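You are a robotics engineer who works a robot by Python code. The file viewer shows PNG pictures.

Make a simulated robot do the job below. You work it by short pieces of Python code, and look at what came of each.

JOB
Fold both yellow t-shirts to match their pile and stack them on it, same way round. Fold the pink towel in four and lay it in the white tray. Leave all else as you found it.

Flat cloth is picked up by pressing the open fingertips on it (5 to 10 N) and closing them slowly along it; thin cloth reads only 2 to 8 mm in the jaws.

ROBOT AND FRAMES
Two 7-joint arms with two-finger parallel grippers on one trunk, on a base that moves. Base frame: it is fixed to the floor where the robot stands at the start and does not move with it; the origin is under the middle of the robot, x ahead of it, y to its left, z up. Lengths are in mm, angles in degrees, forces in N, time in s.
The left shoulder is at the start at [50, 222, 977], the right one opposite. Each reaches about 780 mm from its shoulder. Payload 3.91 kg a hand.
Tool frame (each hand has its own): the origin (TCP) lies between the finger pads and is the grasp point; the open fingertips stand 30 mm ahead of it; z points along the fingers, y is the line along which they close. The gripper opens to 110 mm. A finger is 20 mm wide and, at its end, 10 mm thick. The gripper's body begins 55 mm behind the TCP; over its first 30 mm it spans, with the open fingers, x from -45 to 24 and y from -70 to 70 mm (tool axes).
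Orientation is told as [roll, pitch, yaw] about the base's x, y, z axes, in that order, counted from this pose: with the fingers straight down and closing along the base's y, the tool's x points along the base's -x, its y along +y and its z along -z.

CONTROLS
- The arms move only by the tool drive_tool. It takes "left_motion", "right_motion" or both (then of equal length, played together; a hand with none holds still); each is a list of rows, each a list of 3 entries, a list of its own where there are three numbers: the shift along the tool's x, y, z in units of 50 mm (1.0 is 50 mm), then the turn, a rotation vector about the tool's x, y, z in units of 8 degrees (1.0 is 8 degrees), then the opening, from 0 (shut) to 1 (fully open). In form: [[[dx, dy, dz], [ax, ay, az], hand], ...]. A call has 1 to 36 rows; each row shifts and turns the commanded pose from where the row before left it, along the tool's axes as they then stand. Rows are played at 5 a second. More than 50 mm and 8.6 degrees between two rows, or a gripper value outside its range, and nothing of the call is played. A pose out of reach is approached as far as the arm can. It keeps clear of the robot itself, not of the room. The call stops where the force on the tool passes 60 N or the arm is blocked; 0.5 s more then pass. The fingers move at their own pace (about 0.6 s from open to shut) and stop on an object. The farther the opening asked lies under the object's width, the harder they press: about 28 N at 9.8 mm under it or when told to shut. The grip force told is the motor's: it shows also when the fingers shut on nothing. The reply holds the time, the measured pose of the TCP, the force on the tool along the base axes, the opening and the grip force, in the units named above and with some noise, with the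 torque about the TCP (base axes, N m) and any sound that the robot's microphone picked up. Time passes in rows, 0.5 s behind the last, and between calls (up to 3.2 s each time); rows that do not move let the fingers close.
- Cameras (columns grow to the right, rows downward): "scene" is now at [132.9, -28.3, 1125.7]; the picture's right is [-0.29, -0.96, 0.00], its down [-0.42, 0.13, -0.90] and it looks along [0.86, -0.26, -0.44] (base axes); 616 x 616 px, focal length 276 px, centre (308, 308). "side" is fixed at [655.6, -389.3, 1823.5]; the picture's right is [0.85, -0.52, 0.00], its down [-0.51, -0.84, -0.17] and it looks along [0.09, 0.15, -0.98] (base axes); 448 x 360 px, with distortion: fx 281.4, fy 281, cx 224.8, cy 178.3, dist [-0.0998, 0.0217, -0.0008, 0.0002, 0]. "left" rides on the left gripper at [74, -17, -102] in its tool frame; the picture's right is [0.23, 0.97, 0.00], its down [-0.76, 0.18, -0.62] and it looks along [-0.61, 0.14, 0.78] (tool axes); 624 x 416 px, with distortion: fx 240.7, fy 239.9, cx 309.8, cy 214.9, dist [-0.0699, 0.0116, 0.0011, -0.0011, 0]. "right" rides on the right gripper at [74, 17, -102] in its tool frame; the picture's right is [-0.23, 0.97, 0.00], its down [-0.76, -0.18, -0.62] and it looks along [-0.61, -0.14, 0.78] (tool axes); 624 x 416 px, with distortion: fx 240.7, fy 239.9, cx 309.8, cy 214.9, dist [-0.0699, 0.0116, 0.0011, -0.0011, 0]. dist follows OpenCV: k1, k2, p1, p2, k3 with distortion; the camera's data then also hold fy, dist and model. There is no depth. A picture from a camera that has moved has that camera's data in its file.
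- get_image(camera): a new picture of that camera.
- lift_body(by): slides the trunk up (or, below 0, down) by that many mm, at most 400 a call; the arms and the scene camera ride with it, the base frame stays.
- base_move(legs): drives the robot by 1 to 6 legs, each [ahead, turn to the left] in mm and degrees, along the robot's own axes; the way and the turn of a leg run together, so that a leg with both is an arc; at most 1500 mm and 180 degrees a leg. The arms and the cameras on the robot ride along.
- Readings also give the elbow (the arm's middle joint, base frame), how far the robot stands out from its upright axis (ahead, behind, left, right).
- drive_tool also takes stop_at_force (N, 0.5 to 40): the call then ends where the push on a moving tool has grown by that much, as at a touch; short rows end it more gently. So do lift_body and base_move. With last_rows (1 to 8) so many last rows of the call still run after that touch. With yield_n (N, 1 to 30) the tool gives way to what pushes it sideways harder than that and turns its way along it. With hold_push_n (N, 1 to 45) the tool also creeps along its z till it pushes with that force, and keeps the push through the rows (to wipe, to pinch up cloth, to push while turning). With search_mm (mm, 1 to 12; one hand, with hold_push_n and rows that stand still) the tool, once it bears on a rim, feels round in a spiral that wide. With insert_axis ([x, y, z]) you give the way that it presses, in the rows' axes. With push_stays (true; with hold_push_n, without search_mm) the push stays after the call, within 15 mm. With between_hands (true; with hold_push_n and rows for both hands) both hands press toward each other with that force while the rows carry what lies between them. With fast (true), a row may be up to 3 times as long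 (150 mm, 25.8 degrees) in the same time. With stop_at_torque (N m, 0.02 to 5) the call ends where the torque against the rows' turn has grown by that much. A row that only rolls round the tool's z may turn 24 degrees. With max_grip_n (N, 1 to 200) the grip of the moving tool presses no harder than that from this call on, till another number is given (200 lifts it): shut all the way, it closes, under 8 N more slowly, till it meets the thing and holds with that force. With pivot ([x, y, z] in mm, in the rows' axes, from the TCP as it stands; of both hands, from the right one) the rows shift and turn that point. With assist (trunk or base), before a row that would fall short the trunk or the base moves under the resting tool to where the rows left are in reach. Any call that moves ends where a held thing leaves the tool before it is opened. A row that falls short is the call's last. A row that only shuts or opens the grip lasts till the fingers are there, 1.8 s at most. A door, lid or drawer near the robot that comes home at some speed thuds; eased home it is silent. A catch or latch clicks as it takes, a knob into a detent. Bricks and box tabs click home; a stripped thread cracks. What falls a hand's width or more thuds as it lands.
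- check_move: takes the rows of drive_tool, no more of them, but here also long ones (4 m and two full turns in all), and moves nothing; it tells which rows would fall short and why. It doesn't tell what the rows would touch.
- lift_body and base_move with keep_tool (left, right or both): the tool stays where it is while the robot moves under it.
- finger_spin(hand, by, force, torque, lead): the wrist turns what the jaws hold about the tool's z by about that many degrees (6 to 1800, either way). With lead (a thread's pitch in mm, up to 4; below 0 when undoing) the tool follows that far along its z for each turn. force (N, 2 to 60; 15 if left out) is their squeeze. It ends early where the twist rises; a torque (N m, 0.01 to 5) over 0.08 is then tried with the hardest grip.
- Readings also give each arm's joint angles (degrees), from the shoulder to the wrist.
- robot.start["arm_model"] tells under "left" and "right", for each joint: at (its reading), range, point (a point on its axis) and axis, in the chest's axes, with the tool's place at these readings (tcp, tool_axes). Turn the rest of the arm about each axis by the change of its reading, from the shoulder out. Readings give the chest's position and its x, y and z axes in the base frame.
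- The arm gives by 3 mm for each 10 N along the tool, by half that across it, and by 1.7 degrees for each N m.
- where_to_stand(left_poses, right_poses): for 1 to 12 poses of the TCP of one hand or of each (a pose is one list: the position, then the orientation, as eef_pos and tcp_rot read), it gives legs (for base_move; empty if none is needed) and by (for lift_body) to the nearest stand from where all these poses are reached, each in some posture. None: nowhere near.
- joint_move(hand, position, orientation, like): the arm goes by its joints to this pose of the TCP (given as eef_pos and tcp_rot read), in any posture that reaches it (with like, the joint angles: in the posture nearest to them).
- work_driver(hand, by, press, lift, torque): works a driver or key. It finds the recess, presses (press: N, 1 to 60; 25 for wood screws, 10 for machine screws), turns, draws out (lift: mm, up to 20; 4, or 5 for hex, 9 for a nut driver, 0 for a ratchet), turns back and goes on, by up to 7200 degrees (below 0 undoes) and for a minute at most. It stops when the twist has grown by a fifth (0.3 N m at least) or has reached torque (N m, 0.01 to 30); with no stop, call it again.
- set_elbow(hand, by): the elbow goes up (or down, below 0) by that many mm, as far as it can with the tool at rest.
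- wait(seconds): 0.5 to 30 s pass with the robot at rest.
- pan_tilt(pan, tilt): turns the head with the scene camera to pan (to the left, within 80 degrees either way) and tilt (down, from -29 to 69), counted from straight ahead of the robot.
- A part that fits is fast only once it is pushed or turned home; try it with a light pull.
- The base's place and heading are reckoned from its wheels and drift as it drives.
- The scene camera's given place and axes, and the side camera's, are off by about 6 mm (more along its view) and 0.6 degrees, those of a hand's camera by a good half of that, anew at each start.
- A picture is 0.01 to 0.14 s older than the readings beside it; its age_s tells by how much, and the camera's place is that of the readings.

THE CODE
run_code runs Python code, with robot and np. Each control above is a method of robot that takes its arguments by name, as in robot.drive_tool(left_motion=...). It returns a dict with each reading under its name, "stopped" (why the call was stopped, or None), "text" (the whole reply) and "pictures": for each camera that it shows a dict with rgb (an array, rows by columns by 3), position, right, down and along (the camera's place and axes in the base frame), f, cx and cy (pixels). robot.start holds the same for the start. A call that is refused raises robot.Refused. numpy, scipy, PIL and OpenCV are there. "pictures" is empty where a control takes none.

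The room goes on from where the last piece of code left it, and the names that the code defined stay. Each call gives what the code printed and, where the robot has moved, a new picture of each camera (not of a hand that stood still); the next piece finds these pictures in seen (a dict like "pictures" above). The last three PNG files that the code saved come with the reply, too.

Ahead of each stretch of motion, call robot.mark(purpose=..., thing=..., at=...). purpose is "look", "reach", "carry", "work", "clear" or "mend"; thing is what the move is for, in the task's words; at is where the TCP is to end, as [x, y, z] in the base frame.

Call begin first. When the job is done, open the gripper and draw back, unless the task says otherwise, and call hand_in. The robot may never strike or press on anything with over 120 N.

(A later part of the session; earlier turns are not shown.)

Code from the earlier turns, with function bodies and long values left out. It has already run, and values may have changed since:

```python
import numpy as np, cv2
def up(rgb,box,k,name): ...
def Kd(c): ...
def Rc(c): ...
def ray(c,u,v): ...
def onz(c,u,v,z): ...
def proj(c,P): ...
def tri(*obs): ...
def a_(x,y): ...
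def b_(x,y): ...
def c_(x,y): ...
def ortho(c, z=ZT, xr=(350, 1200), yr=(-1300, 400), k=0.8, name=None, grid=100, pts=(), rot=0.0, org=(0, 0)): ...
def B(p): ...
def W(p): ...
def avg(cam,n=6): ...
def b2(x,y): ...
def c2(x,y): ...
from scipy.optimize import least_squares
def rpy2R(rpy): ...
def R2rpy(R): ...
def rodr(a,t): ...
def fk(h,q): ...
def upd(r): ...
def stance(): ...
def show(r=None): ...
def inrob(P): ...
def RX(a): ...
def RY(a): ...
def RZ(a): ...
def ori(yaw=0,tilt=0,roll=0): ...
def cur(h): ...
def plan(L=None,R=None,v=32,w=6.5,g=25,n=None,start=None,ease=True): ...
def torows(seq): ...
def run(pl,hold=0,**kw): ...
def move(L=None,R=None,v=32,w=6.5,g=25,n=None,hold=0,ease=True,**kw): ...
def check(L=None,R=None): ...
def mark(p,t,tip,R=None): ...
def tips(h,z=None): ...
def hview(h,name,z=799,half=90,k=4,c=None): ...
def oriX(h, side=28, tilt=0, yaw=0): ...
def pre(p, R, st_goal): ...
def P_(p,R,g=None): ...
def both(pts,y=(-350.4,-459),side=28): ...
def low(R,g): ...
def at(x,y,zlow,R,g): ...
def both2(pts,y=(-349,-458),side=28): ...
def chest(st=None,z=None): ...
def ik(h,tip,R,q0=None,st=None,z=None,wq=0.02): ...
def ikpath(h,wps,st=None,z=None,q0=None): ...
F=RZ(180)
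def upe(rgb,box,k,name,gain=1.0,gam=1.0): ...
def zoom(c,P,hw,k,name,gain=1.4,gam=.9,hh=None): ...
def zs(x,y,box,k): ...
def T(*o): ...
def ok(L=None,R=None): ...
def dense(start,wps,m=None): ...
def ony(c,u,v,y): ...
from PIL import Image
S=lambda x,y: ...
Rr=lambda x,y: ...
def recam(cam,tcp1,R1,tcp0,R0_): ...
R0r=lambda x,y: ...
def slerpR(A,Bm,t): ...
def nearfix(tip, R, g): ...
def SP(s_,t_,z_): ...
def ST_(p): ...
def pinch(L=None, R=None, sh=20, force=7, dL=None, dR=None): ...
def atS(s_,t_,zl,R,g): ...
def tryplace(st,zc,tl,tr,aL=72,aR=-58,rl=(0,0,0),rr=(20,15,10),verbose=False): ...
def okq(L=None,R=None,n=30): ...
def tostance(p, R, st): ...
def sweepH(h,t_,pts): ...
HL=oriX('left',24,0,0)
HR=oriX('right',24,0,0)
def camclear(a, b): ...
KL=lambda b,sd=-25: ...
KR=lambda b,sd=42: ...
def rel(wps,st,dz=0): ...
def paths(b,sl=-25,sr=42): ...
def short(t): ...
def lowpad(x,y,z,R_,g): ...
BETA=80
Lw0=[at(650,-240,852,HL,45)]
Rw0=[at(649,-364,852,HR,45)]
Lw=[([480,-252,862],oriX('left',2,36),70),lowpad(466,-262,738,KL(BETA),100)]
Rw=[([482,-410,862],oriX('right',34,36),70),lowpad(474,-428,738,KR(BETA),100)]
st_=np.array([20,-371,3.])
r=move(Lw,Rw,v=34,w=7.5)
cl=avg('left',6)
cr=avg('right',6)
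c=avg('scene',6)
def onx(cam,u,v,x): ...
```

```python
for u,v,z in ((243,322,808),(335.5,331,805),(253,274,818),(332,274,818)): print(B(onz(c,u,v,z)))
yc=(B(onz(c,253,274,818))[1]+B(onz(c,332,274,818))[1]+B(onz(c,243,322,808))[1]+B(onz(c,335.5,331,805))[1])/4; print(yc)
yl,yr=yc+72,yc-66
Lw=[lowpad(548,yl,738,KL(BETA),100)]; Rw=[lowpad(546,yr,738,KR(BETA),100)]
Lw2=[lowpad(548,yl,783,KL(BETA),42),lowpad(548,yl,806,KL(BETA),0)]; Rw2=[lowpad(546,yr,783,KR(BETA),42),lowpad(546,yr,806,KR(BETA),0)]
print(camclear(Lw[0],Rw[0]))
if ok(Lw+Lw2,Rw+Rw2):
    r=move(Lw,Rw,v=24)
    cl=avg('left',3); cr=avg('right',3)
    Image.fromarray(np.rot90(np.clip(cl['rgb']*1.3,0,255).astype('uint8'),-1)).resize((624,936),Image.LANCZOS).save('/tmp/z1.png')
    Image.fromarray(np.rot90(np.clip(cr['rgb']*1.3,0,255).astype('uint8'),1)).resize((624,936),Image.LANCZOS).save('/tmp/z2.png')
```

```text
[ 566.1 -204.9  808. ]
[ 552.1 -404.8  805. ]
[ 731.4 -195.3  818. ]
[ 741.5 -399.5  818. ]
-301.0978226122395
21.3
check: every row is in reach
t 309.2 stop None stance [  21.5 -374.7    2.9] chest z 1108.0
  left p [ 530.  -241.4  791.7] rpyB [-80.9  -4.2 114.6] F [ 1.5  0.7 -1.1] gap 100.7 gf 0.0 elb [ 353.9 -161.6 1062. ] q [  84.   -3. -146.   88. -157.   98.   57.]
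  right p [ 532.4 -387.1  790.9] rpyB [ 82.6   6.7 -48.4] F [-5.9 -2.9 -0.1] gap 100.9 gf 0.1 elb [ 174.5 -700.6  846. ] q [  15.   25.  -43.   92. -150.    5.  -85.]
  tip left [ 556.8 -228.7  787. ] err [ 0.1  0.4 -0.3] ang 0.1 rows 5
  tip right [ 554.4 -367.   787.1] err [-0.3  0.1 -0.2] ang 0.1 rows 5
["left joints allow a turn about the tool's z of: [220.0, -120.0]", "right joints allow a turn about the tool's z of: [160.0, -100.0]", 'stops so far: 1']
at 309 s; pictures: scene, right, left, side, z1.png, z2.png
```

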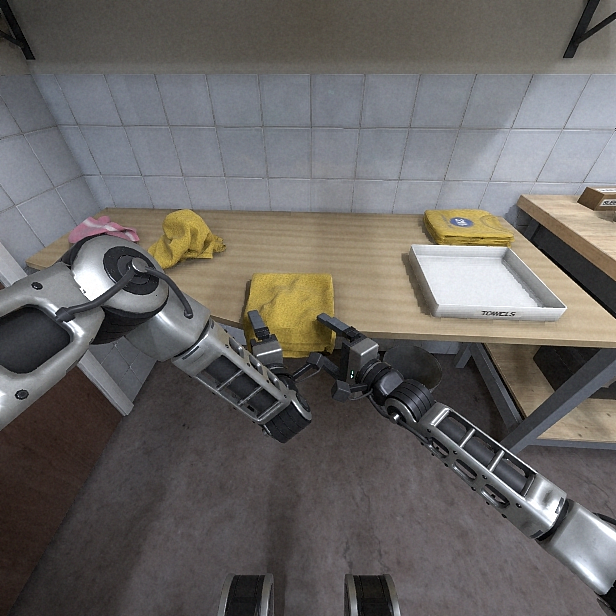

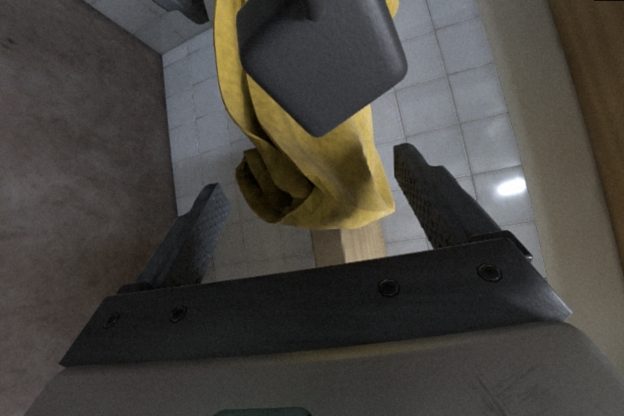

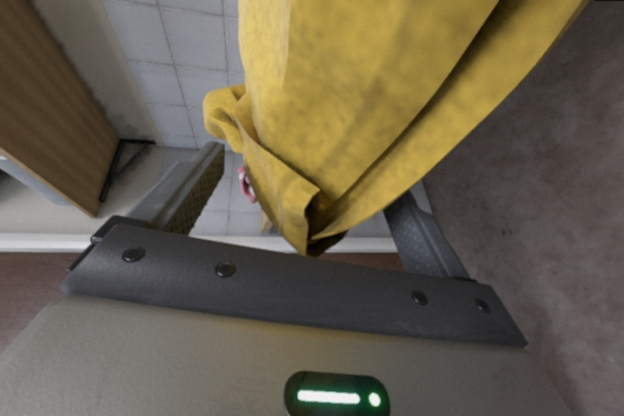

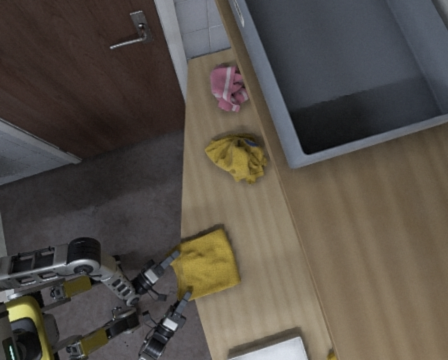

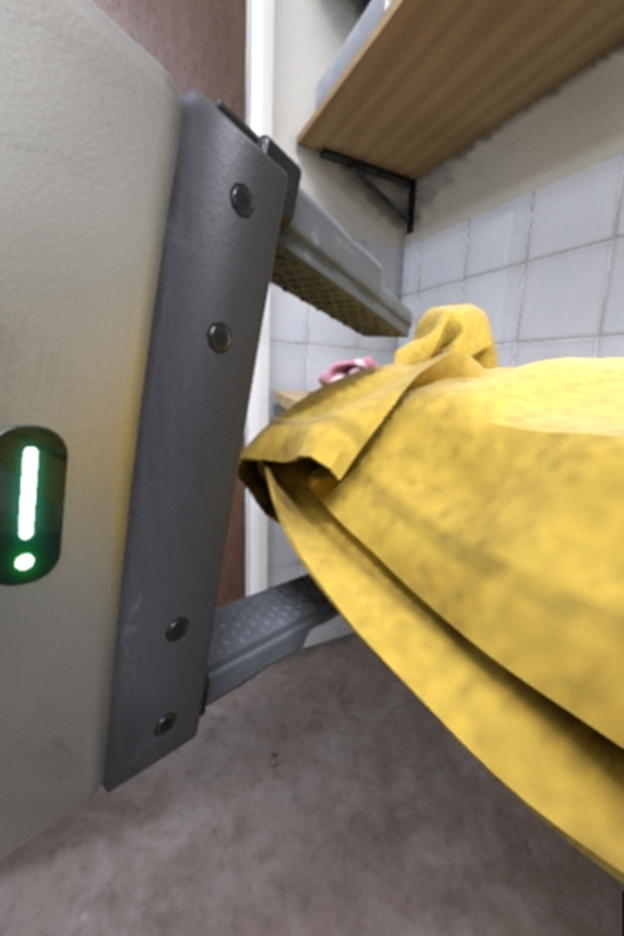

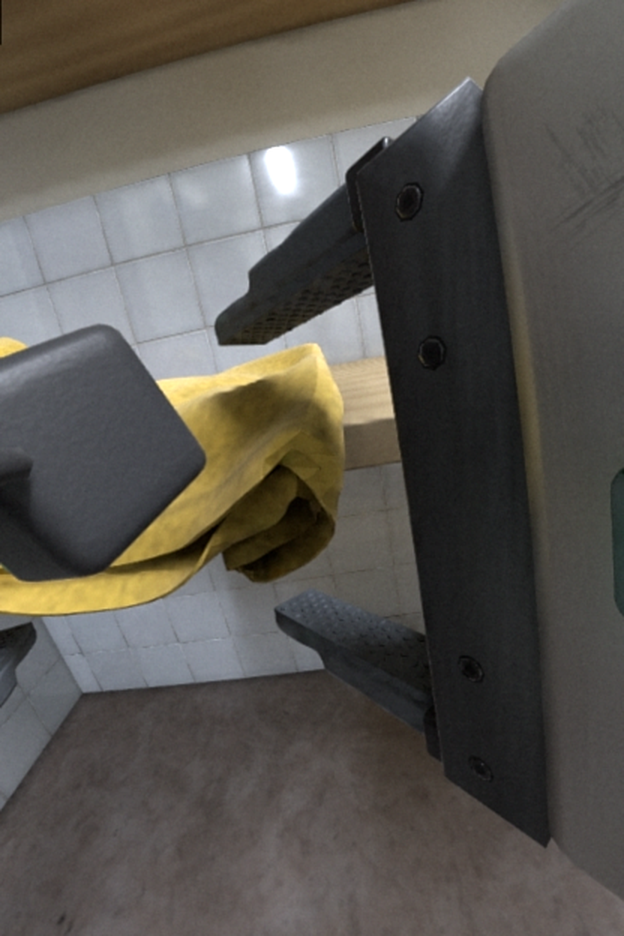

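```python
mark('carry','yellow t-shirt',[961,-905,850],ori(0,42)@F)
r=move(Lw2,Rw2,n=9,ease=False,hold=2)
cl=avg('left',3); cr=avg('right',3); c=avg('scene',6)
upe(c['rgb'],(235,265,365,390),7,'/tmp/z3.png',1.6,1.0)
```

```text
t 311.8 stop None stance [  21.5 -374.7    2.9] chest z 1108.5
  left p [ 521.5 -242.1  811.4] rpyB [-80.9  -4.1 114.9] F [2.6 0.6 0. ] gap 7.2 gf 16.5 elb [ 356. -158. 1078.] q [  87.   -2. -145.   93. -155.  101.   56.]
  right p [ 524.2 -387.3  810.4] rpyB [ 82.4   6.9 -48.4] F [-3.3 -2.4  0.4] gap 7.2 gf 22.2 elb [ 159.1 -693.2  839. ] q [  12.   23.  -37.   98. -142.   11.  -96.]
  tip left [ 548.2 -229.3  806.7] err [ 0.2 -0.2  0.7] ang 0.3 rows 11
  tip right [ 546.1 -367.2  806.5] err [ 0.1 -0.1  0.5] ang 0.3 rows 11
['left_mean force: [2.68, -0.18, -0.03]', 'right_mean force: [-3.92, -1.36, 0.34]', "left joints allow a turn about the tool's z of: [230.0, -120.0]", "right joints allow a turn about the tool's z of: [110.0, -100.0]", 'stops so far: 1']
at 312 s; pictures: scene, right, left, side, z3.png
```

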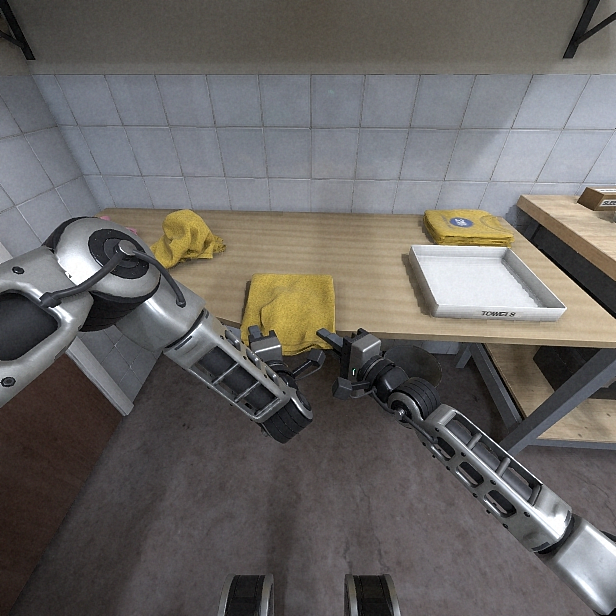

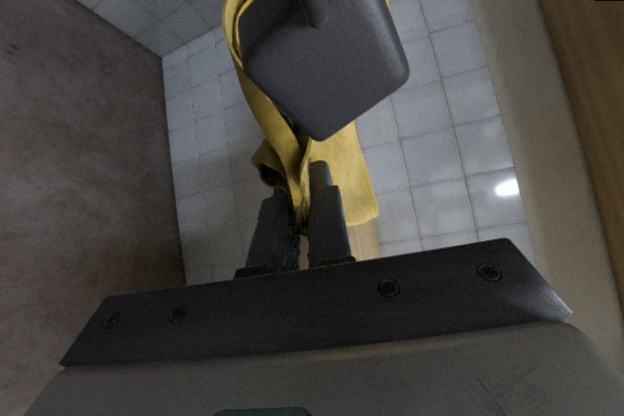

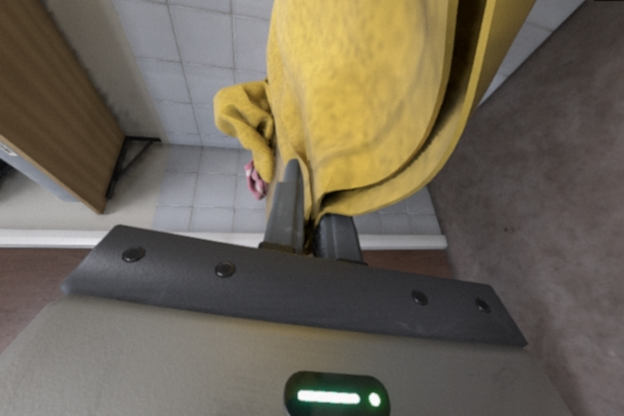

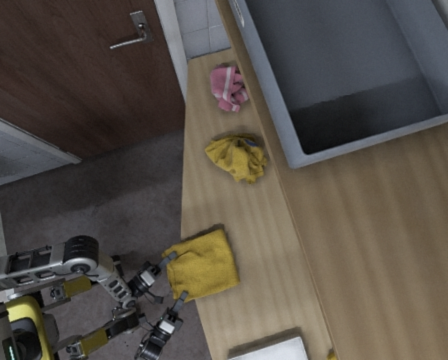

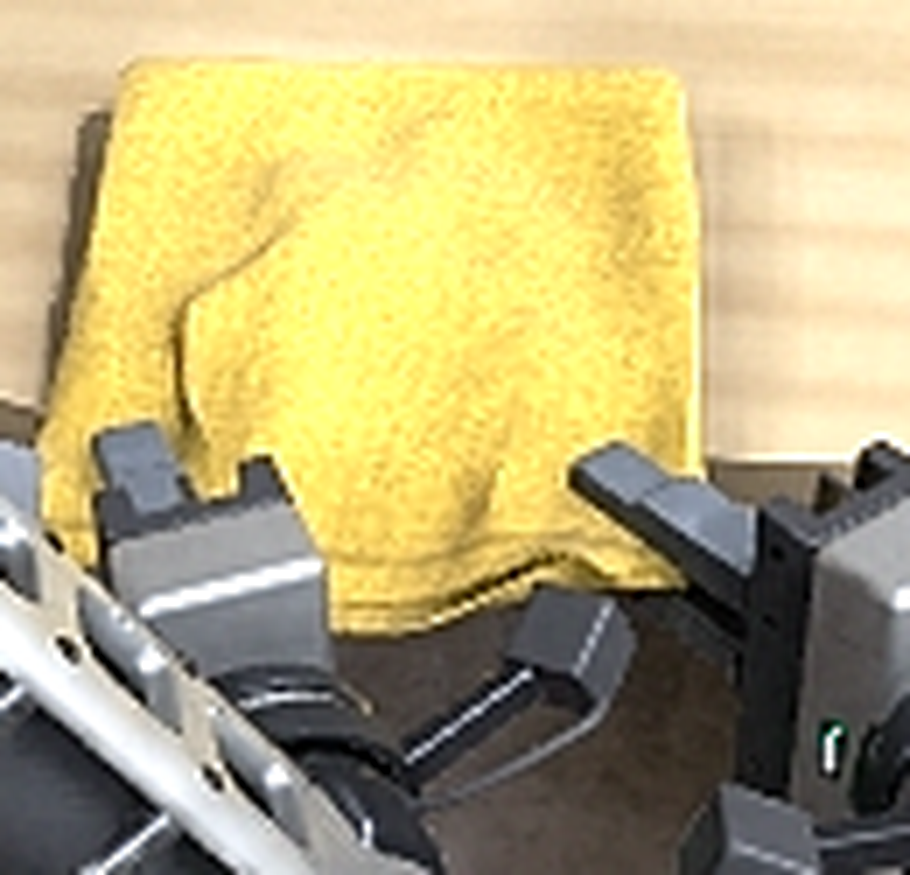

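```python
Lw=[([562,yl,870],KL(60),0),([580,yl,960],KL(32),0)]; Rw=[([560,yr,870],KR(60),0),([578,yr,960],KR(32),0)]
Lw2=[([590,yl,1050],KL(12),0)]; Rw2=[([588,yr,1050],KR(12),0)]
if ok(Lw+Lw2,Rw+Rw2):
    r=move(Lw,Rw,v=20)
    c=avg('scene',6); upe(c['rgb'],(215,215,375,375),6,'/tmp/z3.png',1.6,1.0)
```

```text
check: every row is in reach
t 314.2 stop None stance [  21.5 -374.7    2.9] chest z 1108.0
  left p [ 565.6 -242.6  982.7] rpyB [-34.3 -21.  103.6] F [ 1.2  0.3 -1.8] gap 7.0 gf 16.2 elb [ 329.1  -92.6 1224. ] q [ 115.   12. -120.   88. -101.   82.  -11.]
  right p [ 566.3 -386.5  977.9] rpyB [ 40.1  34.6 -64.4] F [-2.4 -1.6 -2.6] gap 7.0 gf 21.8 elb [ 305.1 -638.4  915. ] q [  45.   13.  -23.   97. -128.   84.  -60.]
  tip left [ 579.9 -230.   959.6] err [-0.1 -0.9 -0.4] ang 0.3 rows 10
  tip right [ 578.1 -366.4  959. ] err [ 0.1  0.7 -1. ] ang 0.1 rows 10
["left joints allow a turn about the tool's z of: [160.0, -200.0]", "right joints allow a turn about the tool's z of: [150.0, -120.0]", 'stops so far: 1']
at 314 s; pictures: scene, right, left, side, z3.png
```

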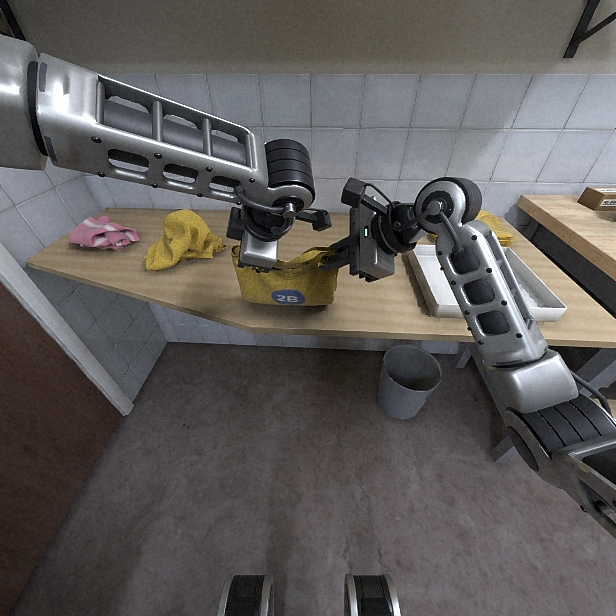

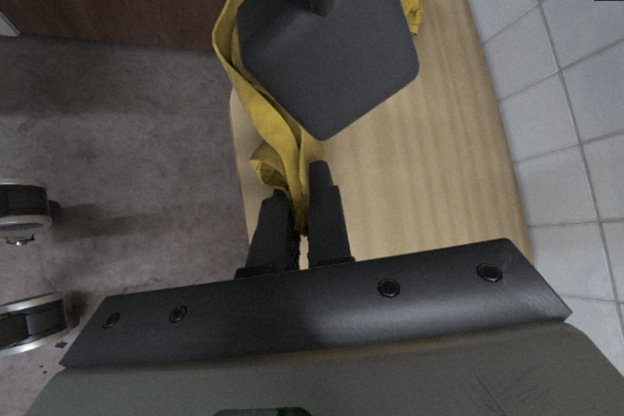

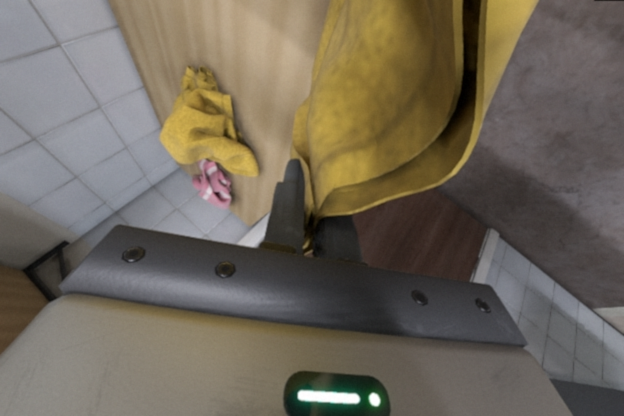

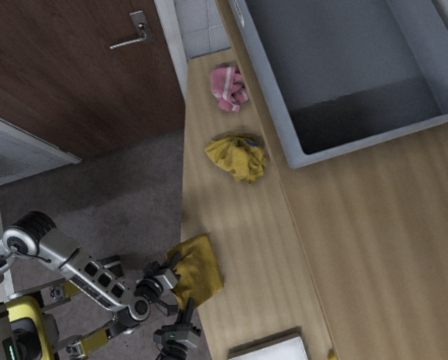

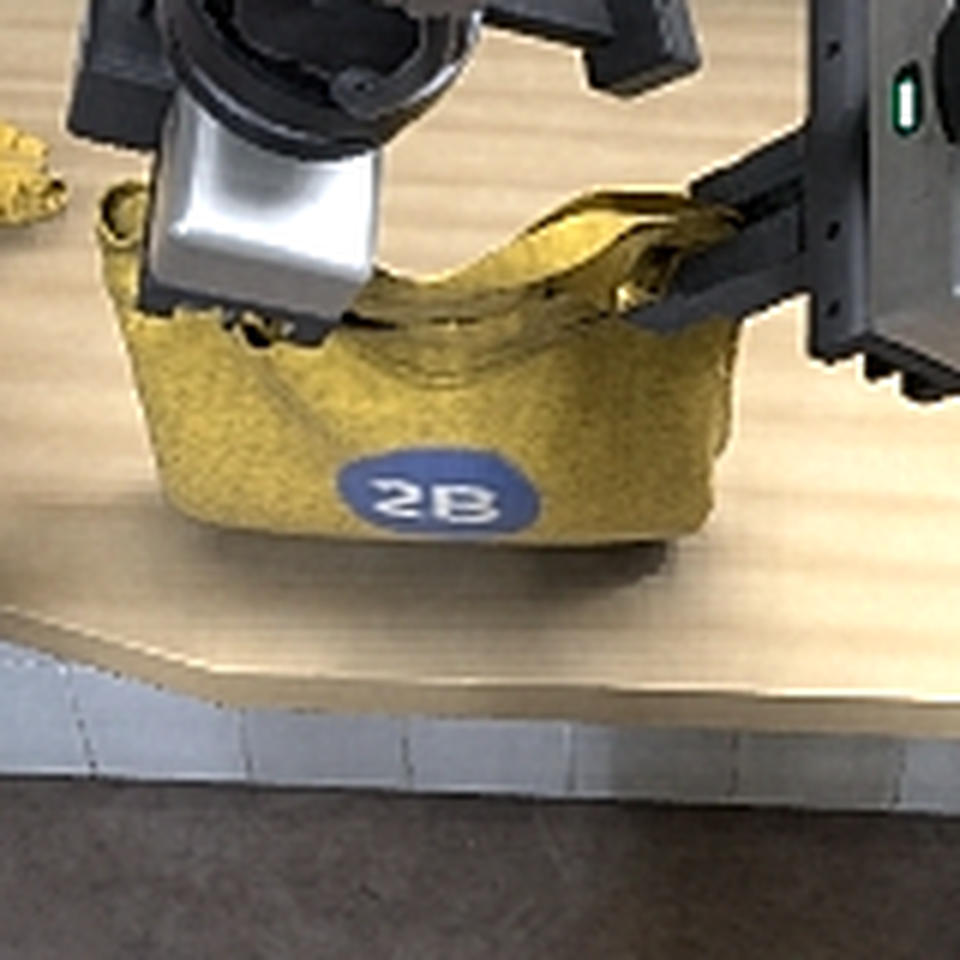

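```python
Lw2=[([590,yl+5,1062],KL(8),0)]; Rw2=[([588,yr-5,1062],KR(8),0)]
if ok(Lw2,Rw2):
    r=move(Lw2,Rw2,v=20,w=5)
    c=avg('scene',8); upe(c['rgb'],(215,170,375,330),6,'/tmp/z3.png',1.6,1.0)
    cs=avg('side',6); upe(cs['rgb'],(130,215,255,340),7,'/tmp/z2.png',1.5,1.0)
```

```text
check: every row is in reach
t 316.7 stop None stance [  21.5 -374.7    2.9] chest z 1108.1
  left p [ 585.7 -237.5 1088.7] rpyB [ -9.  -25.2  93.9] F [ 1.1  1.1 -0.5] gap 6.8 gf 15.8 elb [ 329.8 -148.1 1234. ] q [ 116.    1. -112.   48.  -81.  103.  -52.]
  right p [ 584.4 -391.6 1084.1] rpyB [ 10.9  41.2 -82.8] F [ 0.7 -1.3 -3.3] gap 7.0 gf 21.0 elb [ 370.5 -615.6 1034. ] q [  72.    9.  -24.   71. -111.  102.  -47.]
  tip left [ 589.5 -224.6 1061.9] err [-0.5 -0.5 -0.1] ang 0.5 rows 7
  tip right [ 587.6 -371.6 1061.9] err [-0.4  0.5 -0.1] ang 0.3 rows 7
["left joints allow a turn about the tool's z of: [120.0, -230.0]", "right joints allow a turn about the tool's z of: [220.0, -120.0]", 'stops so far: 1']
at 317 s; pictures: scene, right, left, side, z3.png, z2.png
```

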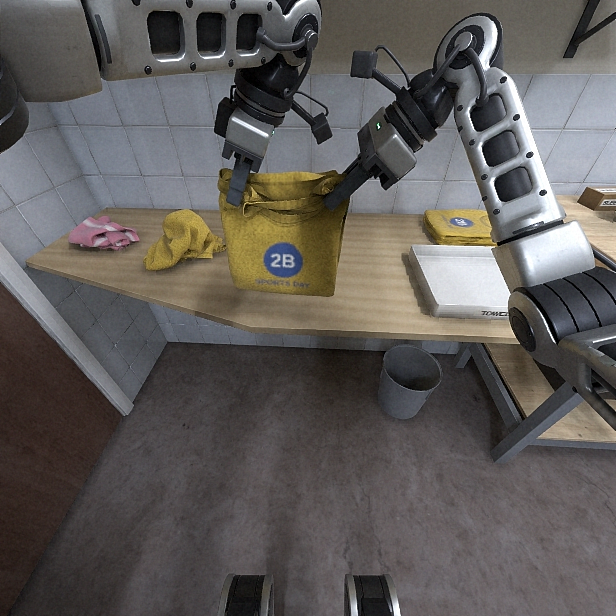

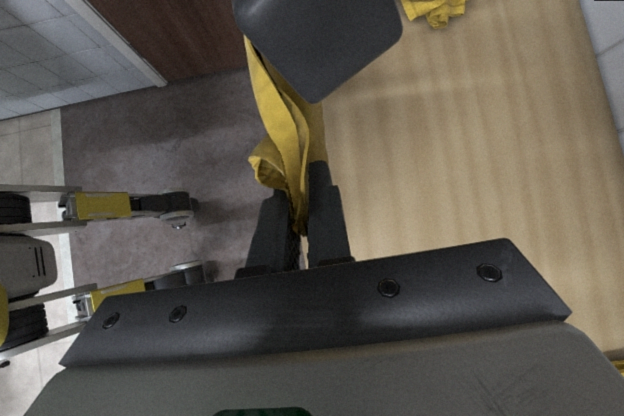

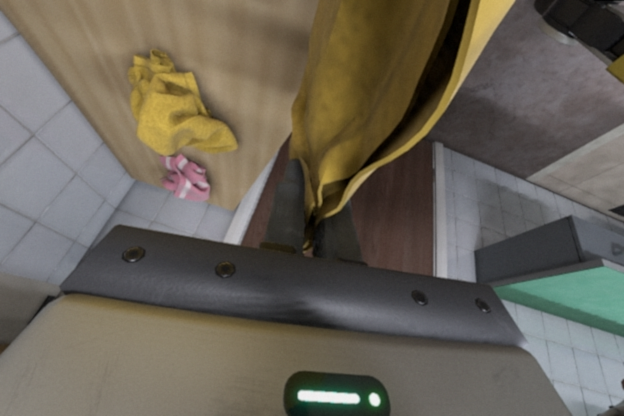

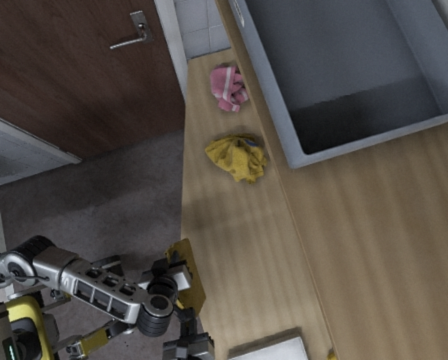

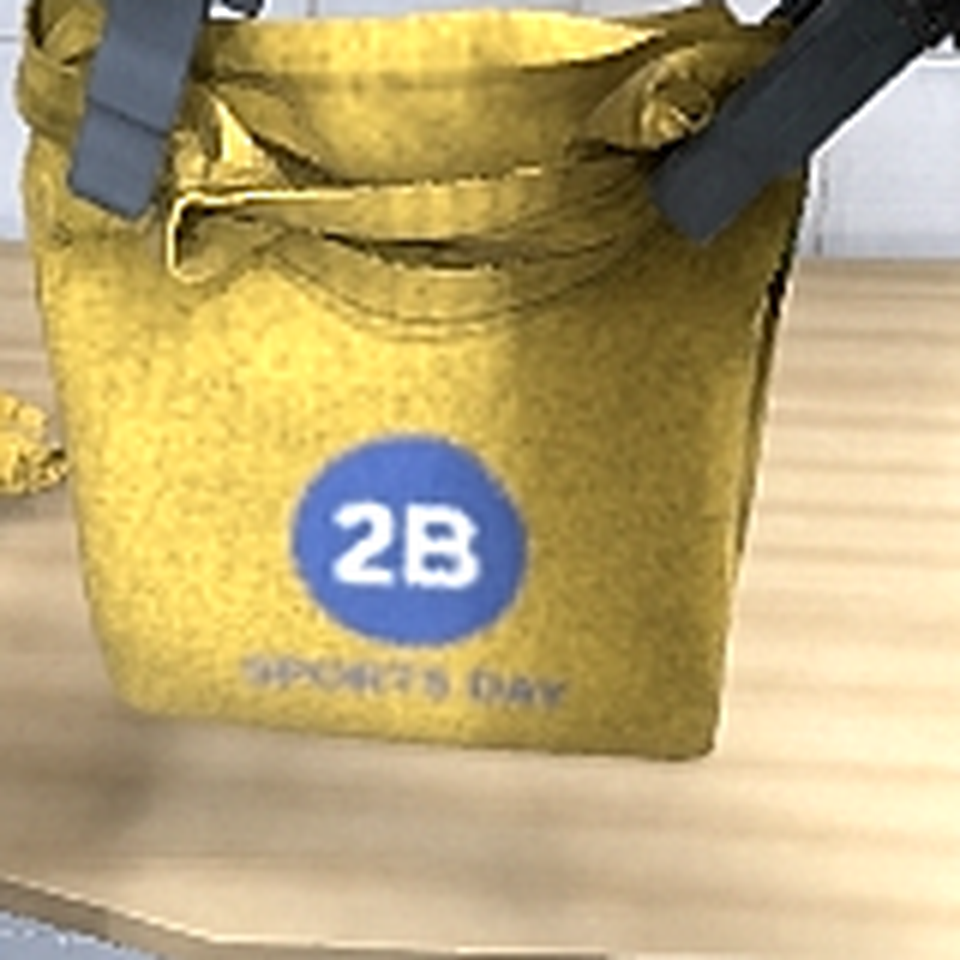

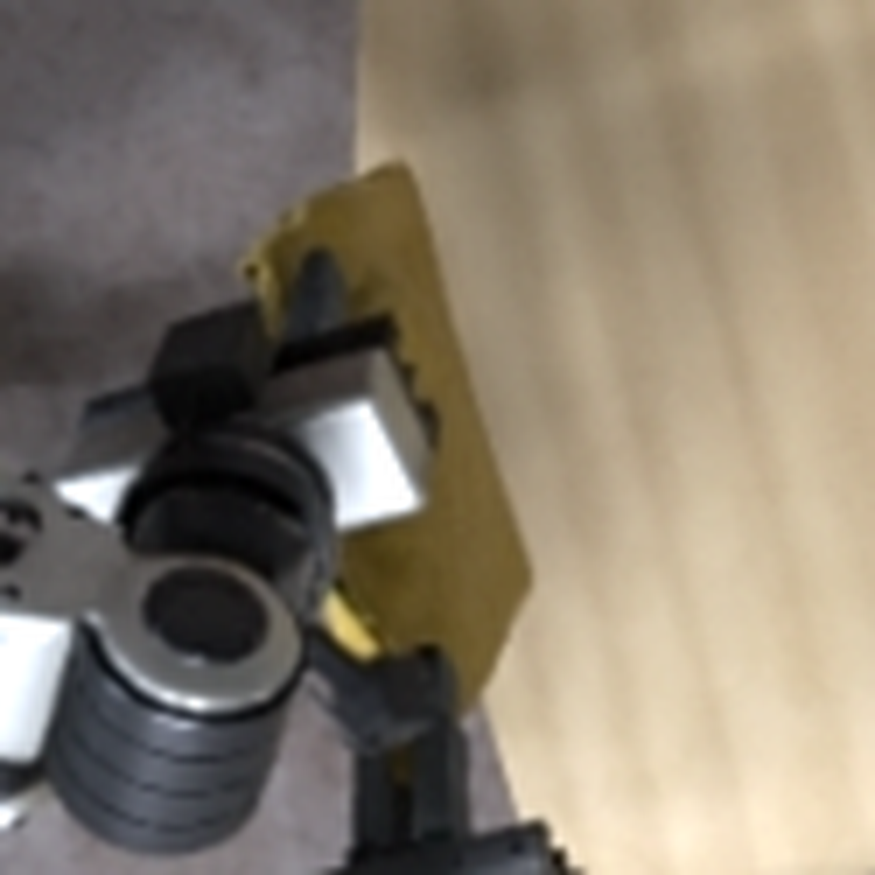

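```python
P6=lambda x,y:(215+x/6,170+y/6)
for nm_,(x,y) in dict(print=(410,540),ptop=(415,435),pbot=(410,648),text=(405,683),bot=(410,738),neck=(440,335),BL=(115,705),BR=(715,755),ML=(62,450),MR=(760,450),TL=(25,130),TR=(805,180),Ltip=(103,205),Rtip=(675,215),hem=(420,15)).items():
    print(nm_,[onx(c,*P6(x,y),X).round() for X in (570,585,600)])
T((c,*P6(715,755)),(cs,130+532/7,215+578/7))
T((c,*P6(115,705)),(cs,130+403/7,215+162/7))
```

```text
print [array([ 570., -302.,  964.]), array([ 585., -299.,  955.]), array([ 600., -297.,  945.])]
ptop [array([ 570., -305.,  999.]), array([ 585., -303.,  991.]), array([ 600., -301.,  982.])]
pbot [array([ 570., -299.,  925.]), array([ 585., -297.,  914.]), array([ 600., -294.,  903.])]
text [array([ 570., -297.,  911.]), array([ 585., -294.,  899.]), array([ 600., -292.,  888.])]
bot [array([ 570., -297.,  888.]), array([ 585., -295.,  876.]), array([ 600., -292.,  864.])]
neck [array([ 570., -314., 1029.]), array([ 585., -312., 1022.]), array([ 600., -310., 1015.])]
BL [array([ 570., -201.,  898.]), array([ 585., -195.,  886.]), array([ 600., -189.,  875.])]
BR [array([ 570., -397.,  885.]), array([ 585., -398.,  873.]), array([ 600., -399.,  861.])]
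ML [array([ 570., -202.,  991.]), array([ 585., -197.,  983.]), array([ 600., -191.,  974.])]
MR [array([ 570., -403.,  997.]), array([ 585., -404.,  988.]), array([ 600., -405.,  980.])]
TL [array([ 570., -211., 1082.]), array([ 585., -206., 1076.]), array([ 600., -200., 1071.])]
TR [array([ 570., -408., 1073.]), array([ 585., -409., 1067.]), array([ 600., -411., 1061.])]
Ltip [array([ 570., -228., 1063.]), array([ 585., -223., 1057.]), array([ 600., -218., 1051.])]
Rtip [array([ 570., -376., 1063.]), array([ 585., -376., 1057.]), array([ 600., -376., 1051.])]
hem [array([ 570., -313., 1110.]), array([ 585., -311., 1106.]), array([ 600., -309., 1101.])]
[ 604.3 -407.7  859.2] [array([ 3.9, -0.7]), array([-0.9, -2.5])]
[ 599.8 -201.2  877.1] [array([ 5.4, -0.7]), array([-2. , -2.7])]
at 317 s; pictures: none, as the robot has not moved
```

```python
PLo=lambda b,sd=-25:RZ(-90)@oriX('left',sd,b); PRo=lambda b,sd=42:RZ(-90)@oriX('right',sd,b)
def laypath(xc=1027,yf=-716,zt=838,aL=75,aR=-72,lL=183,lR=196,bl=-16,br=-28):
    Lw=[];Rw=[]
    for (fy,fz,k_) in ((0,1.0,0),(0.33,0.86,.3),(0.72,0.50,.65),(0.965,0.0,1)):
        for W_,a,l,f,b0,b1 in ((Lw,aL,lL,PLo,0,bl),(Rw,aR,lR,PRo,-18,br)):
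            W_.append(([xc+a,yf-8*(1-fy)-fy*l,zt+(15 if fz==0 else 4)+fz*l],f(b0+(b1-b0)*k_),0))
    return Lw,Rw
def relpath(Lw,Rw):
    L2=[(np.array(Lw[-1][0])+[0,-30,12],Lw[-1][1],60),(np.array(Lw[-1][0])+[-8,-52,50],Lw[-1][1],60)]
    R2=[(np.array(Rw[-1][0])+[0,-30,16],Rw[-1][1],60),(np.array(Rw[-1][0])+[-8,-56,54],Rw[-1][1],60)]
    return L2,R2
Lw,Rw=laypath(); L2,R2=relpath(Lw,Rw)
for st in ((400,-760,-28),(400,-790,-28),(400,-760,-34),(400,-790,-32),(410,-810,-25),(400,-730,-40)):
    st_=np.array(st,float)
    print(st,short(okq(rel(Lw+L2,st_),rel(Rw+R2,st_),n=36)))
```

```text
(400, -760, -28) left hand would fall short: row 31, 32, 33, 34, 35 (row 31: the arm is stretched; short by 7.0 mm and 1.0 degrees; no clear posture reaches the last pose from here; it do
(400, -790, -28) left hand would fall short: row 34, 35 (row 34: joint 4 at its end (1 is at the shoulder); short by 3.0 mm and 0.0 degrees; no clear posture reaches the last pose from he
(400, -760, -34) left hand would fall short: row 36 (row 36: the arm is stretched; short by 12.0 mm and 0.0 degrees; no clear posture reaches the last pose from here; it does with the bas | right hand would fall short: row 18 (row 18: joint 2 at its end (1 is at the shoulder); short by 9.0 mm and 4.0 degrees
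(400, -790, -32) right hand would fall short: row 17, 18, 19 (row 17: joint 2 at its end (1 is at the shoulder); short by 7.0 mm and 2.0 degrees
(410, -810, -25) every row is in reach
(400, -730, -40) right hand would fall short: row 17, 18, 19 (row 17: joint 2 at its end (1 is at the shoulder); short by 6.0 mm and 1.0 degrees
at 317 s; pictures: scene, side
```

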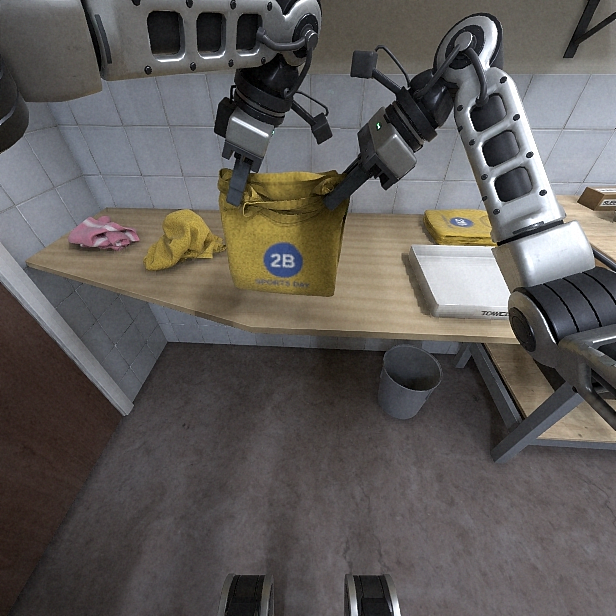

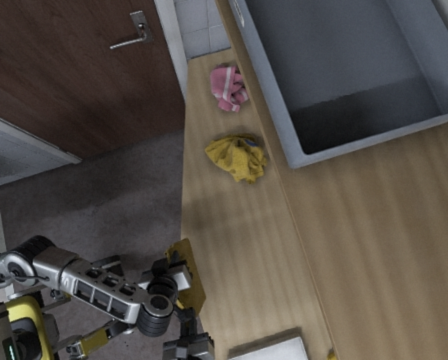

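```python
for st in ((405,-815,-26),(405,-835,-22),(405,-835,-25),(405,-860,-18),(395,-835,-24),(415,-840,-20)):
    st_=np.array(st,float)
    print(st,short(okq(rel(Lw+L2,st_),rel(Rw+R2,st_),n=36)))
st_=np.array([405,-830,-24.])
ikpath('left',Lw+L2,st=st_,q0=np.array([110,0,-110,55,-85,90,-110.])); ikpath('right',Rw+R2,st=st_,q0=np.array([100,-10,-90,60,-90,80,60.]))
print([camclear(a,b) for a,b in zip(Lw+L2,Rw+R2)])
def arcs(st,legs):
    x,y,h=st; P=[]
    for l,t in legs:
        for i in range(20):
            h+=t/40; x+=l/20*np.cos(np.radians(h)); y+=l/20*np.sin(np.radians(h)); h+=t/40; P.append((x,y,h))
    return np.array(P)
def solve2(goal,l1=120):
    st=stance()
    f=lambda v:arcs(st,[(l1,v[0]),(v[1],0),(v[2],goal[2]-st[2]-v[0])])[-1,:2]-goal[:2]
    r_=least_squares(lambda v:np.r_[f(v),(v[2]-np.sign(l1)*100)*.01],[-50,300,100]); v=r_.x
    return [[l1,round(v[0],1)],[round(v[1]),0],[round(v[2]),round(goal[2]-st[2]-v[0],1)]]
legs=solve2(st_,100); print(legs); P=arcs(stance(),legs)
relL=RZ(-stance()[2])@(cur('left')[0]-[*stance()[:2],0]); relR=RZ(-stance()[2])@(cur('right')[0]-[*stance()[:2],0])
for x,y,h in P[::6]: print(np.round([x,y,h]),(RZ(h)@relL+[x,y,0]).round(),(RZ(h)@relR+[x,y,0]).round())
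```

```text
(405, -815, -26) right hand would fall short: row 18 (row 18: joint 2 at its end (1 is at the shoulder); short by 5.0 mm and 3.0 degrees
(405, -835, -22) every row is in reach
(405, -835, -25) right hand would fall short: row 17, 18, 19 (row 17: joint 2 at its end (1 is at the shoulder); short by 5.0 mm and 2.0 degrees
(405, -860, -18) every row is in reach
(395, -835, -24) right hand would fall short: row 17, 18 (row 17: joint 2 at its end (1 is at the shoulder); short by 8.0 mm and 2.0 degrees
(415, -840, -20) every row is in reach
[1102. -724. 1025.] q [ 117.   50. -112.   75.  -92.   77. -132.] err 0.0 0.0 elb [ 799. -527. 1197.] wr [1009. -724. 1224.]
[1102. -782.  999.] q [ 113.   39. -113.   71.  -93.   77. -126.] err 0.0 0.0 elb [ 818. -582. 1197.] wr [1009. -798. 1198.]
[1102. -850.  934.] q [ 105.   24. -115.   61.  -96.   76. -121.] err 0.0 0.0 elb [ 833. -661. 1170.] wr [1009. -886. 1130.]
[1102. -893.  853.] q [  93.   10. -118.   43.  -98.   73. -122.] err 0.0 0.0 elb [ 826. -736. 1115.] wr [1009. -948. 1045.]
[1102. -923.  865.] q [  92.    2. -116.   31.  -97.   75. -127.] err 0.0 0.0 elb [ 811. -774. 1107.] wr [1009. -978. 1057.]
[1094. -945.  903.] q [  94.   -2. -115.   26.  -95.   79. -129.] err 0.0 0.0 elb [ 801. -794. 1121.] wr [ 1001. -1000.  1095.]
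[ 955. -724. 1038.] q [ 105.  -22.  -90.   64. -110.   57.   79.] err 11.1 3.4 elb [  650. -1040.  1178.] wr [ 800. -793. 1188.]
[ 955. -786. 1011.] q [ 102.  -13.  -93.   72. -111.   55.   81.] err 0.0 0.0 elb [  651. -1087.  1166.] wr [ 808. -845. 1163.]
[ 955. -859.  940.] q [  93.    1.  -98.   83. -120.   46.   83.] err 0.0 0.0 elb [  639. -1159.  1123.] wr [ 808. -927. 1089.]
[ 955. -905.  853.] q [  83.    8. -101.   83. -129.   35.   84.] err 0.0 0.0 elb [  621. -1192.  1065.] wr [ 808. -982.  997.]
[ 955. -935.  869.] q [  85.   12. -102.   85. -124.   34.   79.] err 0.0 0.0 elb [  611. -1213.  1080.] wr [  808. -1012.  1013.]
[ 947. -961.  907.] q [  90.   18. -101.   90. -117.   35.   75.] err 0.0 0.0 elb [  596. -1236.  1104.] wr [  800. -1038.  1051.]
[np.float64(28.1), np.float64(28.2), np.float64(28.5), np.float64(29.3), np.float64(28.6), np.float64(28.3)]
[[100, np.float64(-60.1)], [413, 0], [100, np.float64(33.2)]]
[  27. -375.   -0.] [ 602. -254. 1062.] [ 592. -401. 1062.]
[  56. -379.  -18.] [ 640. -443. 1062.] [ 586. -580. 1062.]
[  83. -393.  -36.] [ 618. -634. 1062.] [ 524. -747. 1062.]
[ 104. -414.  -54.] [ 538. -809. 1062.] [ 414. -888. 1062.]
[ 162. -505.  -57.] [ 576. -923. 1062.] [ 447. -994. 1062.]
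[ 230. -609.  -57.] [  643. -1027.  1062.] [  514. -1098.  1062.]
[ 297. -713.  -57.] [  710. -1131.  1062.] [  582. -1203.  1062.]
[ 339. -778.  -52.] [  787. -1158.  1062.] [  665. -1240.  1062.]
[ 359. -800.  -42.] [  866. -1097.  1062.] [  761. -1199.  1062.]
[ 383. -818.  -32.] [  934. -1023.  1062.] [  847. -1142.  1062.]
at 317 s; pictures: scene, side
```

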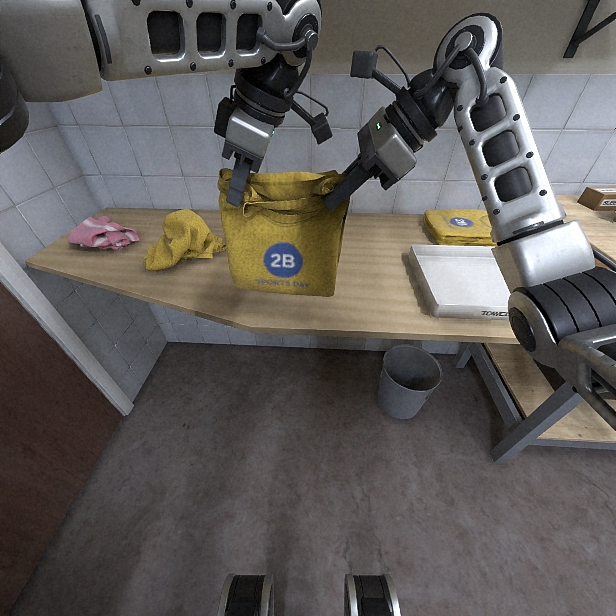

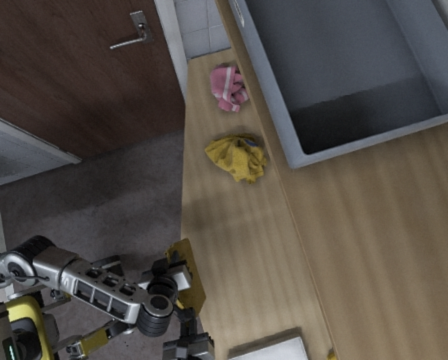

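```python
st_=np.array([408,-835,-22.])
A=[([1090,-750,1062],PLo(0),0)]; Bq=[([943,-750,1066],PRo(-16),0)]
a=rel(A,st_)[0]; b=rel(Bq,st_)[0]; print(a[0],b[0])
# rotate the pair rigidly about its middle
pL,RL,_=cur('left'); pR,RR,_=cur('right')
m0=(pL+pR)/2; m1=(a[0]+b[0])/2; d0=pL-pR; d1=a[0]-b[0]
an0=np.degrees(np.arctan2(d0[1],d0[0])); an1=np.degrees(np.arctan2(d1[1],d1[0])); print(an0,an1)
def pair(u):
    m=m0+(m1-m0)*u; an=np.radians(an0+(an1-an0)*u); d=np.array([np.cos(an),np.sin(an),0])*147/2
    return (m+d,slerpR(RL,a[1],u),0),(m-d,slerpR(RR,b[1],u),0)
W_=[pair(u) for u in (.25,.5,.75,1)]
LwS=[w_[0] for w_ in W_]; RwS=[w_[1] for w_ in W_]
print([camclear(*w_) for w_ in W_])
print(ok(LwS,RwS))
legs=solve2(st_,100); print(legs); P=arcs(stance(),legs)
relL=RZ(-stance()[2])@(a[0]-[*stance()[:2],0]); relR=RZ(-stance()[2])@(b[0]-[*stance()[:2],0])
for x,y,h in np.r_[P[::6],P[-1:]]: print(np.round([x,y,h]),(RZ(h)@relL+[x,y,0]).round(),(RZ(h)@relR+[x,y,0]).round())
```

```text
[ 604.3  -10.5 1062. ] [ 471.   -72.3 1066. ]
89.25677347324005 24.899999999999995
[np.float64(31.6), np.float64(32.8), np.float64(32.7), np.float64(31.0)]
check: every row is in reach
True
[[100, np.float64(-60.3)], [420, 0], [100, np.float64(35.4)]]
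[  27. -375.   -0.] [ 628.  -41. 1062.] [ 491.  -96. 1066.]
[  56. -379.  -18.] [ 731. -249. 1062.] [ 584. -259. 1066.]
[  83. -393.  -36.] [ 764. -479. 1062.] [ 622. -443. 1066.]
[ 104. -414.  -54.] [ 725. -708. 1062.] [ 601. -629. 1066.]
[ 163. -507.  -57.] [ 768. -833. 1062.] [ 648. -747. 1066.]
[ 231. -613.  -57.] [ 836. -939. 1062.] [ 716. -854. 1066.]
[ 299. -719.  -57.] [  904. -1045.  1062.] [ 784. -960. 1066.]
[ 341. -784.  -52.] [  974. -1053.  1062.] [ 847. -979. 1066.]
[ 362. -806.  -41.] [1033. -953. 1062.] [ 895. -904. 1066.]
[ 386. -824.  -31.] [1073. -845. 1062.] [ 928. -822. 1066.]
[ 408. -835.  -22.] [1090. -750. 1062.] [ 943. -750. 1066.]
at 317 s; pictures: scene, side
```

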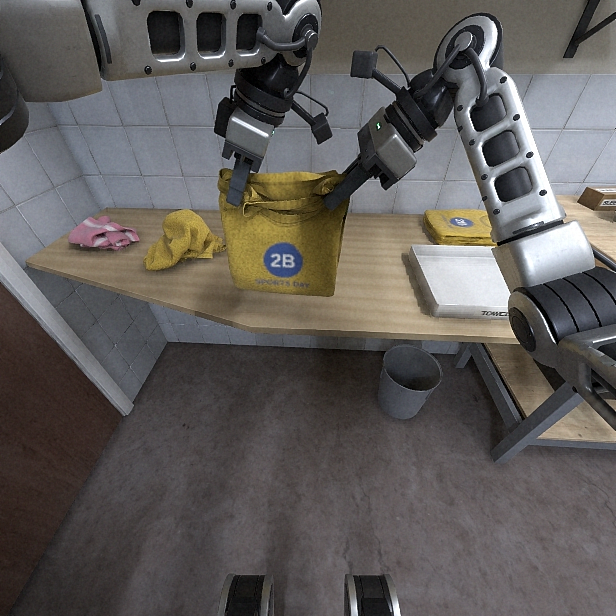

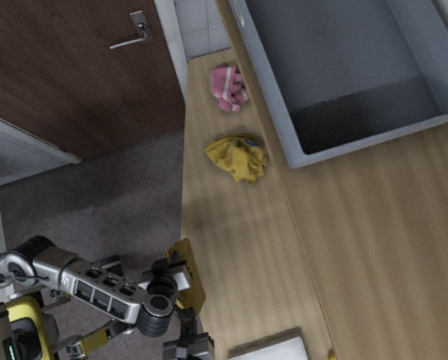

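```python
def solve3(goal,l1,l3):
    st=stance()
    f=lambda v:arcs(st,[(l1,v[0]),(v[1],0),(l3,goal[2]-st[2]-v[0])])[-1,:2]-goal[:2]
    v=least_squares(f,[-50,300]).x
    return [[l1,round(float(v[0]),1)],[round(float(v[1])),0],[l3,round(float(goal[2]-st[2]-v[0]),1)]]
for l1 in (0,60):
    for l3 in (100,200,300,400,500):
        legs=solve3(st_,l1,l3); P=arcs(stance(),legs)
        Lt=np.array([RZ(h)@relL+[x,y,0] for x,y,h in P]); i=Lt[:,1].argmin()
        print(legs,Lt[i].round(),P[i].round())
```

```text
[[0, -55.4], [505, 0], [100, 30.5]] [  960. -1048.  1062.] [ 329. -775.  -52.]
[[0, -58.3], [409, 0], [200, 33.4]] [  870. -1016.  1062.] [ 254. -711.  -55.]
[[0, -61.8], [314, 0], [300, 36.9]] [ 780. -985. 1062.] [ 184. -644.  -59.]
[[0, -66.1], [219, 0], [400, 41.2]] [ 689. -955. 1062.] [ 120. -570.  -63.]
[[0, -71.6], [123, 0], [500, 46.7]] [ 650. -929. 1062.] [  86. -535.  -64.]
[[60, -58.3], [454, 0], [100, 33.4]] [  947. -1078.  1062.] [ 331. -774.  -55.]
[[60, -61.6], [358, 0], [200, 36.7]] [  856. -1047.  1062.] [ 258. -707.  -59.]
[[60, -65.7], [263, 0], [300, 40.8]] [  763. -1018.  1062.] [ 191. -637.  -63.]
[[60, -70.7], [168, 0], [400, 45.8]] [ 669. -990. 1062.] [ 132. -560.  -68.]
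[[60, -77.2], [71, 0], [500, 52.3]] [ 599. -964. 1062.] [  93. -499.  -72.]
at 317 s; pictures: none, as the robot has not moved
```

```python
mark('carry','yellow t-shirt',[955,-905,853],PRo(-28))
r=move(LwS,RwS,v=26,w=5)
legs=solve3(st_,0,300); print(legs)
if not r['stopped']:
    r=robot.base_move(legs=legs); upd(r); show(r)
    print(cur('left')[0],cur('right')[0], r['stopped'])
```

```text
t 320.4 stop None stance [  21.5 -374.7    2.9] chest z 1110.0
  left p [ 593.   -15.  1090.1] rpyB [ -0.2 -24.9  25. ] F [ 1.9 -0.6 -0.4] gap 6.8 gf 14.8 elb [ 252.5   49.9 1222. ] q [ 121.   43. -112.   73.  -88.   80. -130.]
  right p [ 455.6  -86.3 1086.5] rpyB [ -21.1   39.9 -169.3] F [-0.3 -0.7 -0.4] gap 6.8 gf 21.2 elb [ 340.9 -442.5 1116. ] q [  90.  -24.  -65.   66. -133.   81.   68.]
  tip left [ 604.5   -9.8 1062.9] err [ 0.1  0.7 -1.1] ang 0.2 rows 15
  tip right [ 471.3  -72.4 1065. ] err [ 0.3 -0.   1. ] ang 0.3 rows 15
["left joints allow a turn about the tool's z of: [40.0, -300.0]", "right joints allow a turn about the tool's z of: [100.0, -250.0]", 'stops so far: 1']
[[0, -61.8], [314, 0], [300, 36.9]]
t 328.3 stop None stance [ 409.2 -826.1  -22.7] chest z 1107.6
  left p [1080.8 -749.8 1090.4] rpyB [ -0.3 -24.9  -0.3] F [ 2.2  1.5 -0.8] gap 6.7 gf 14.8 elb [ 801.2 -544.  1220. ] q [ 121.   43. -112.   72.  -88.   80. -130.]
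  right p [ 926.  -754.8 1085.6] rpyB [-21.2  39.9 165.5] F [-1.8  0.2  0.6] gap 6.8 gf 21.0 elb [  663.5 -1040.3  1160. ] q [ 100.  -20.  -78.   66. -118.   72.   74.]
[1093.4 -750.  1063.2] [ 946.1 -748.7 1064.1] None
at 328 s; pictures: scene, right, left, side
```

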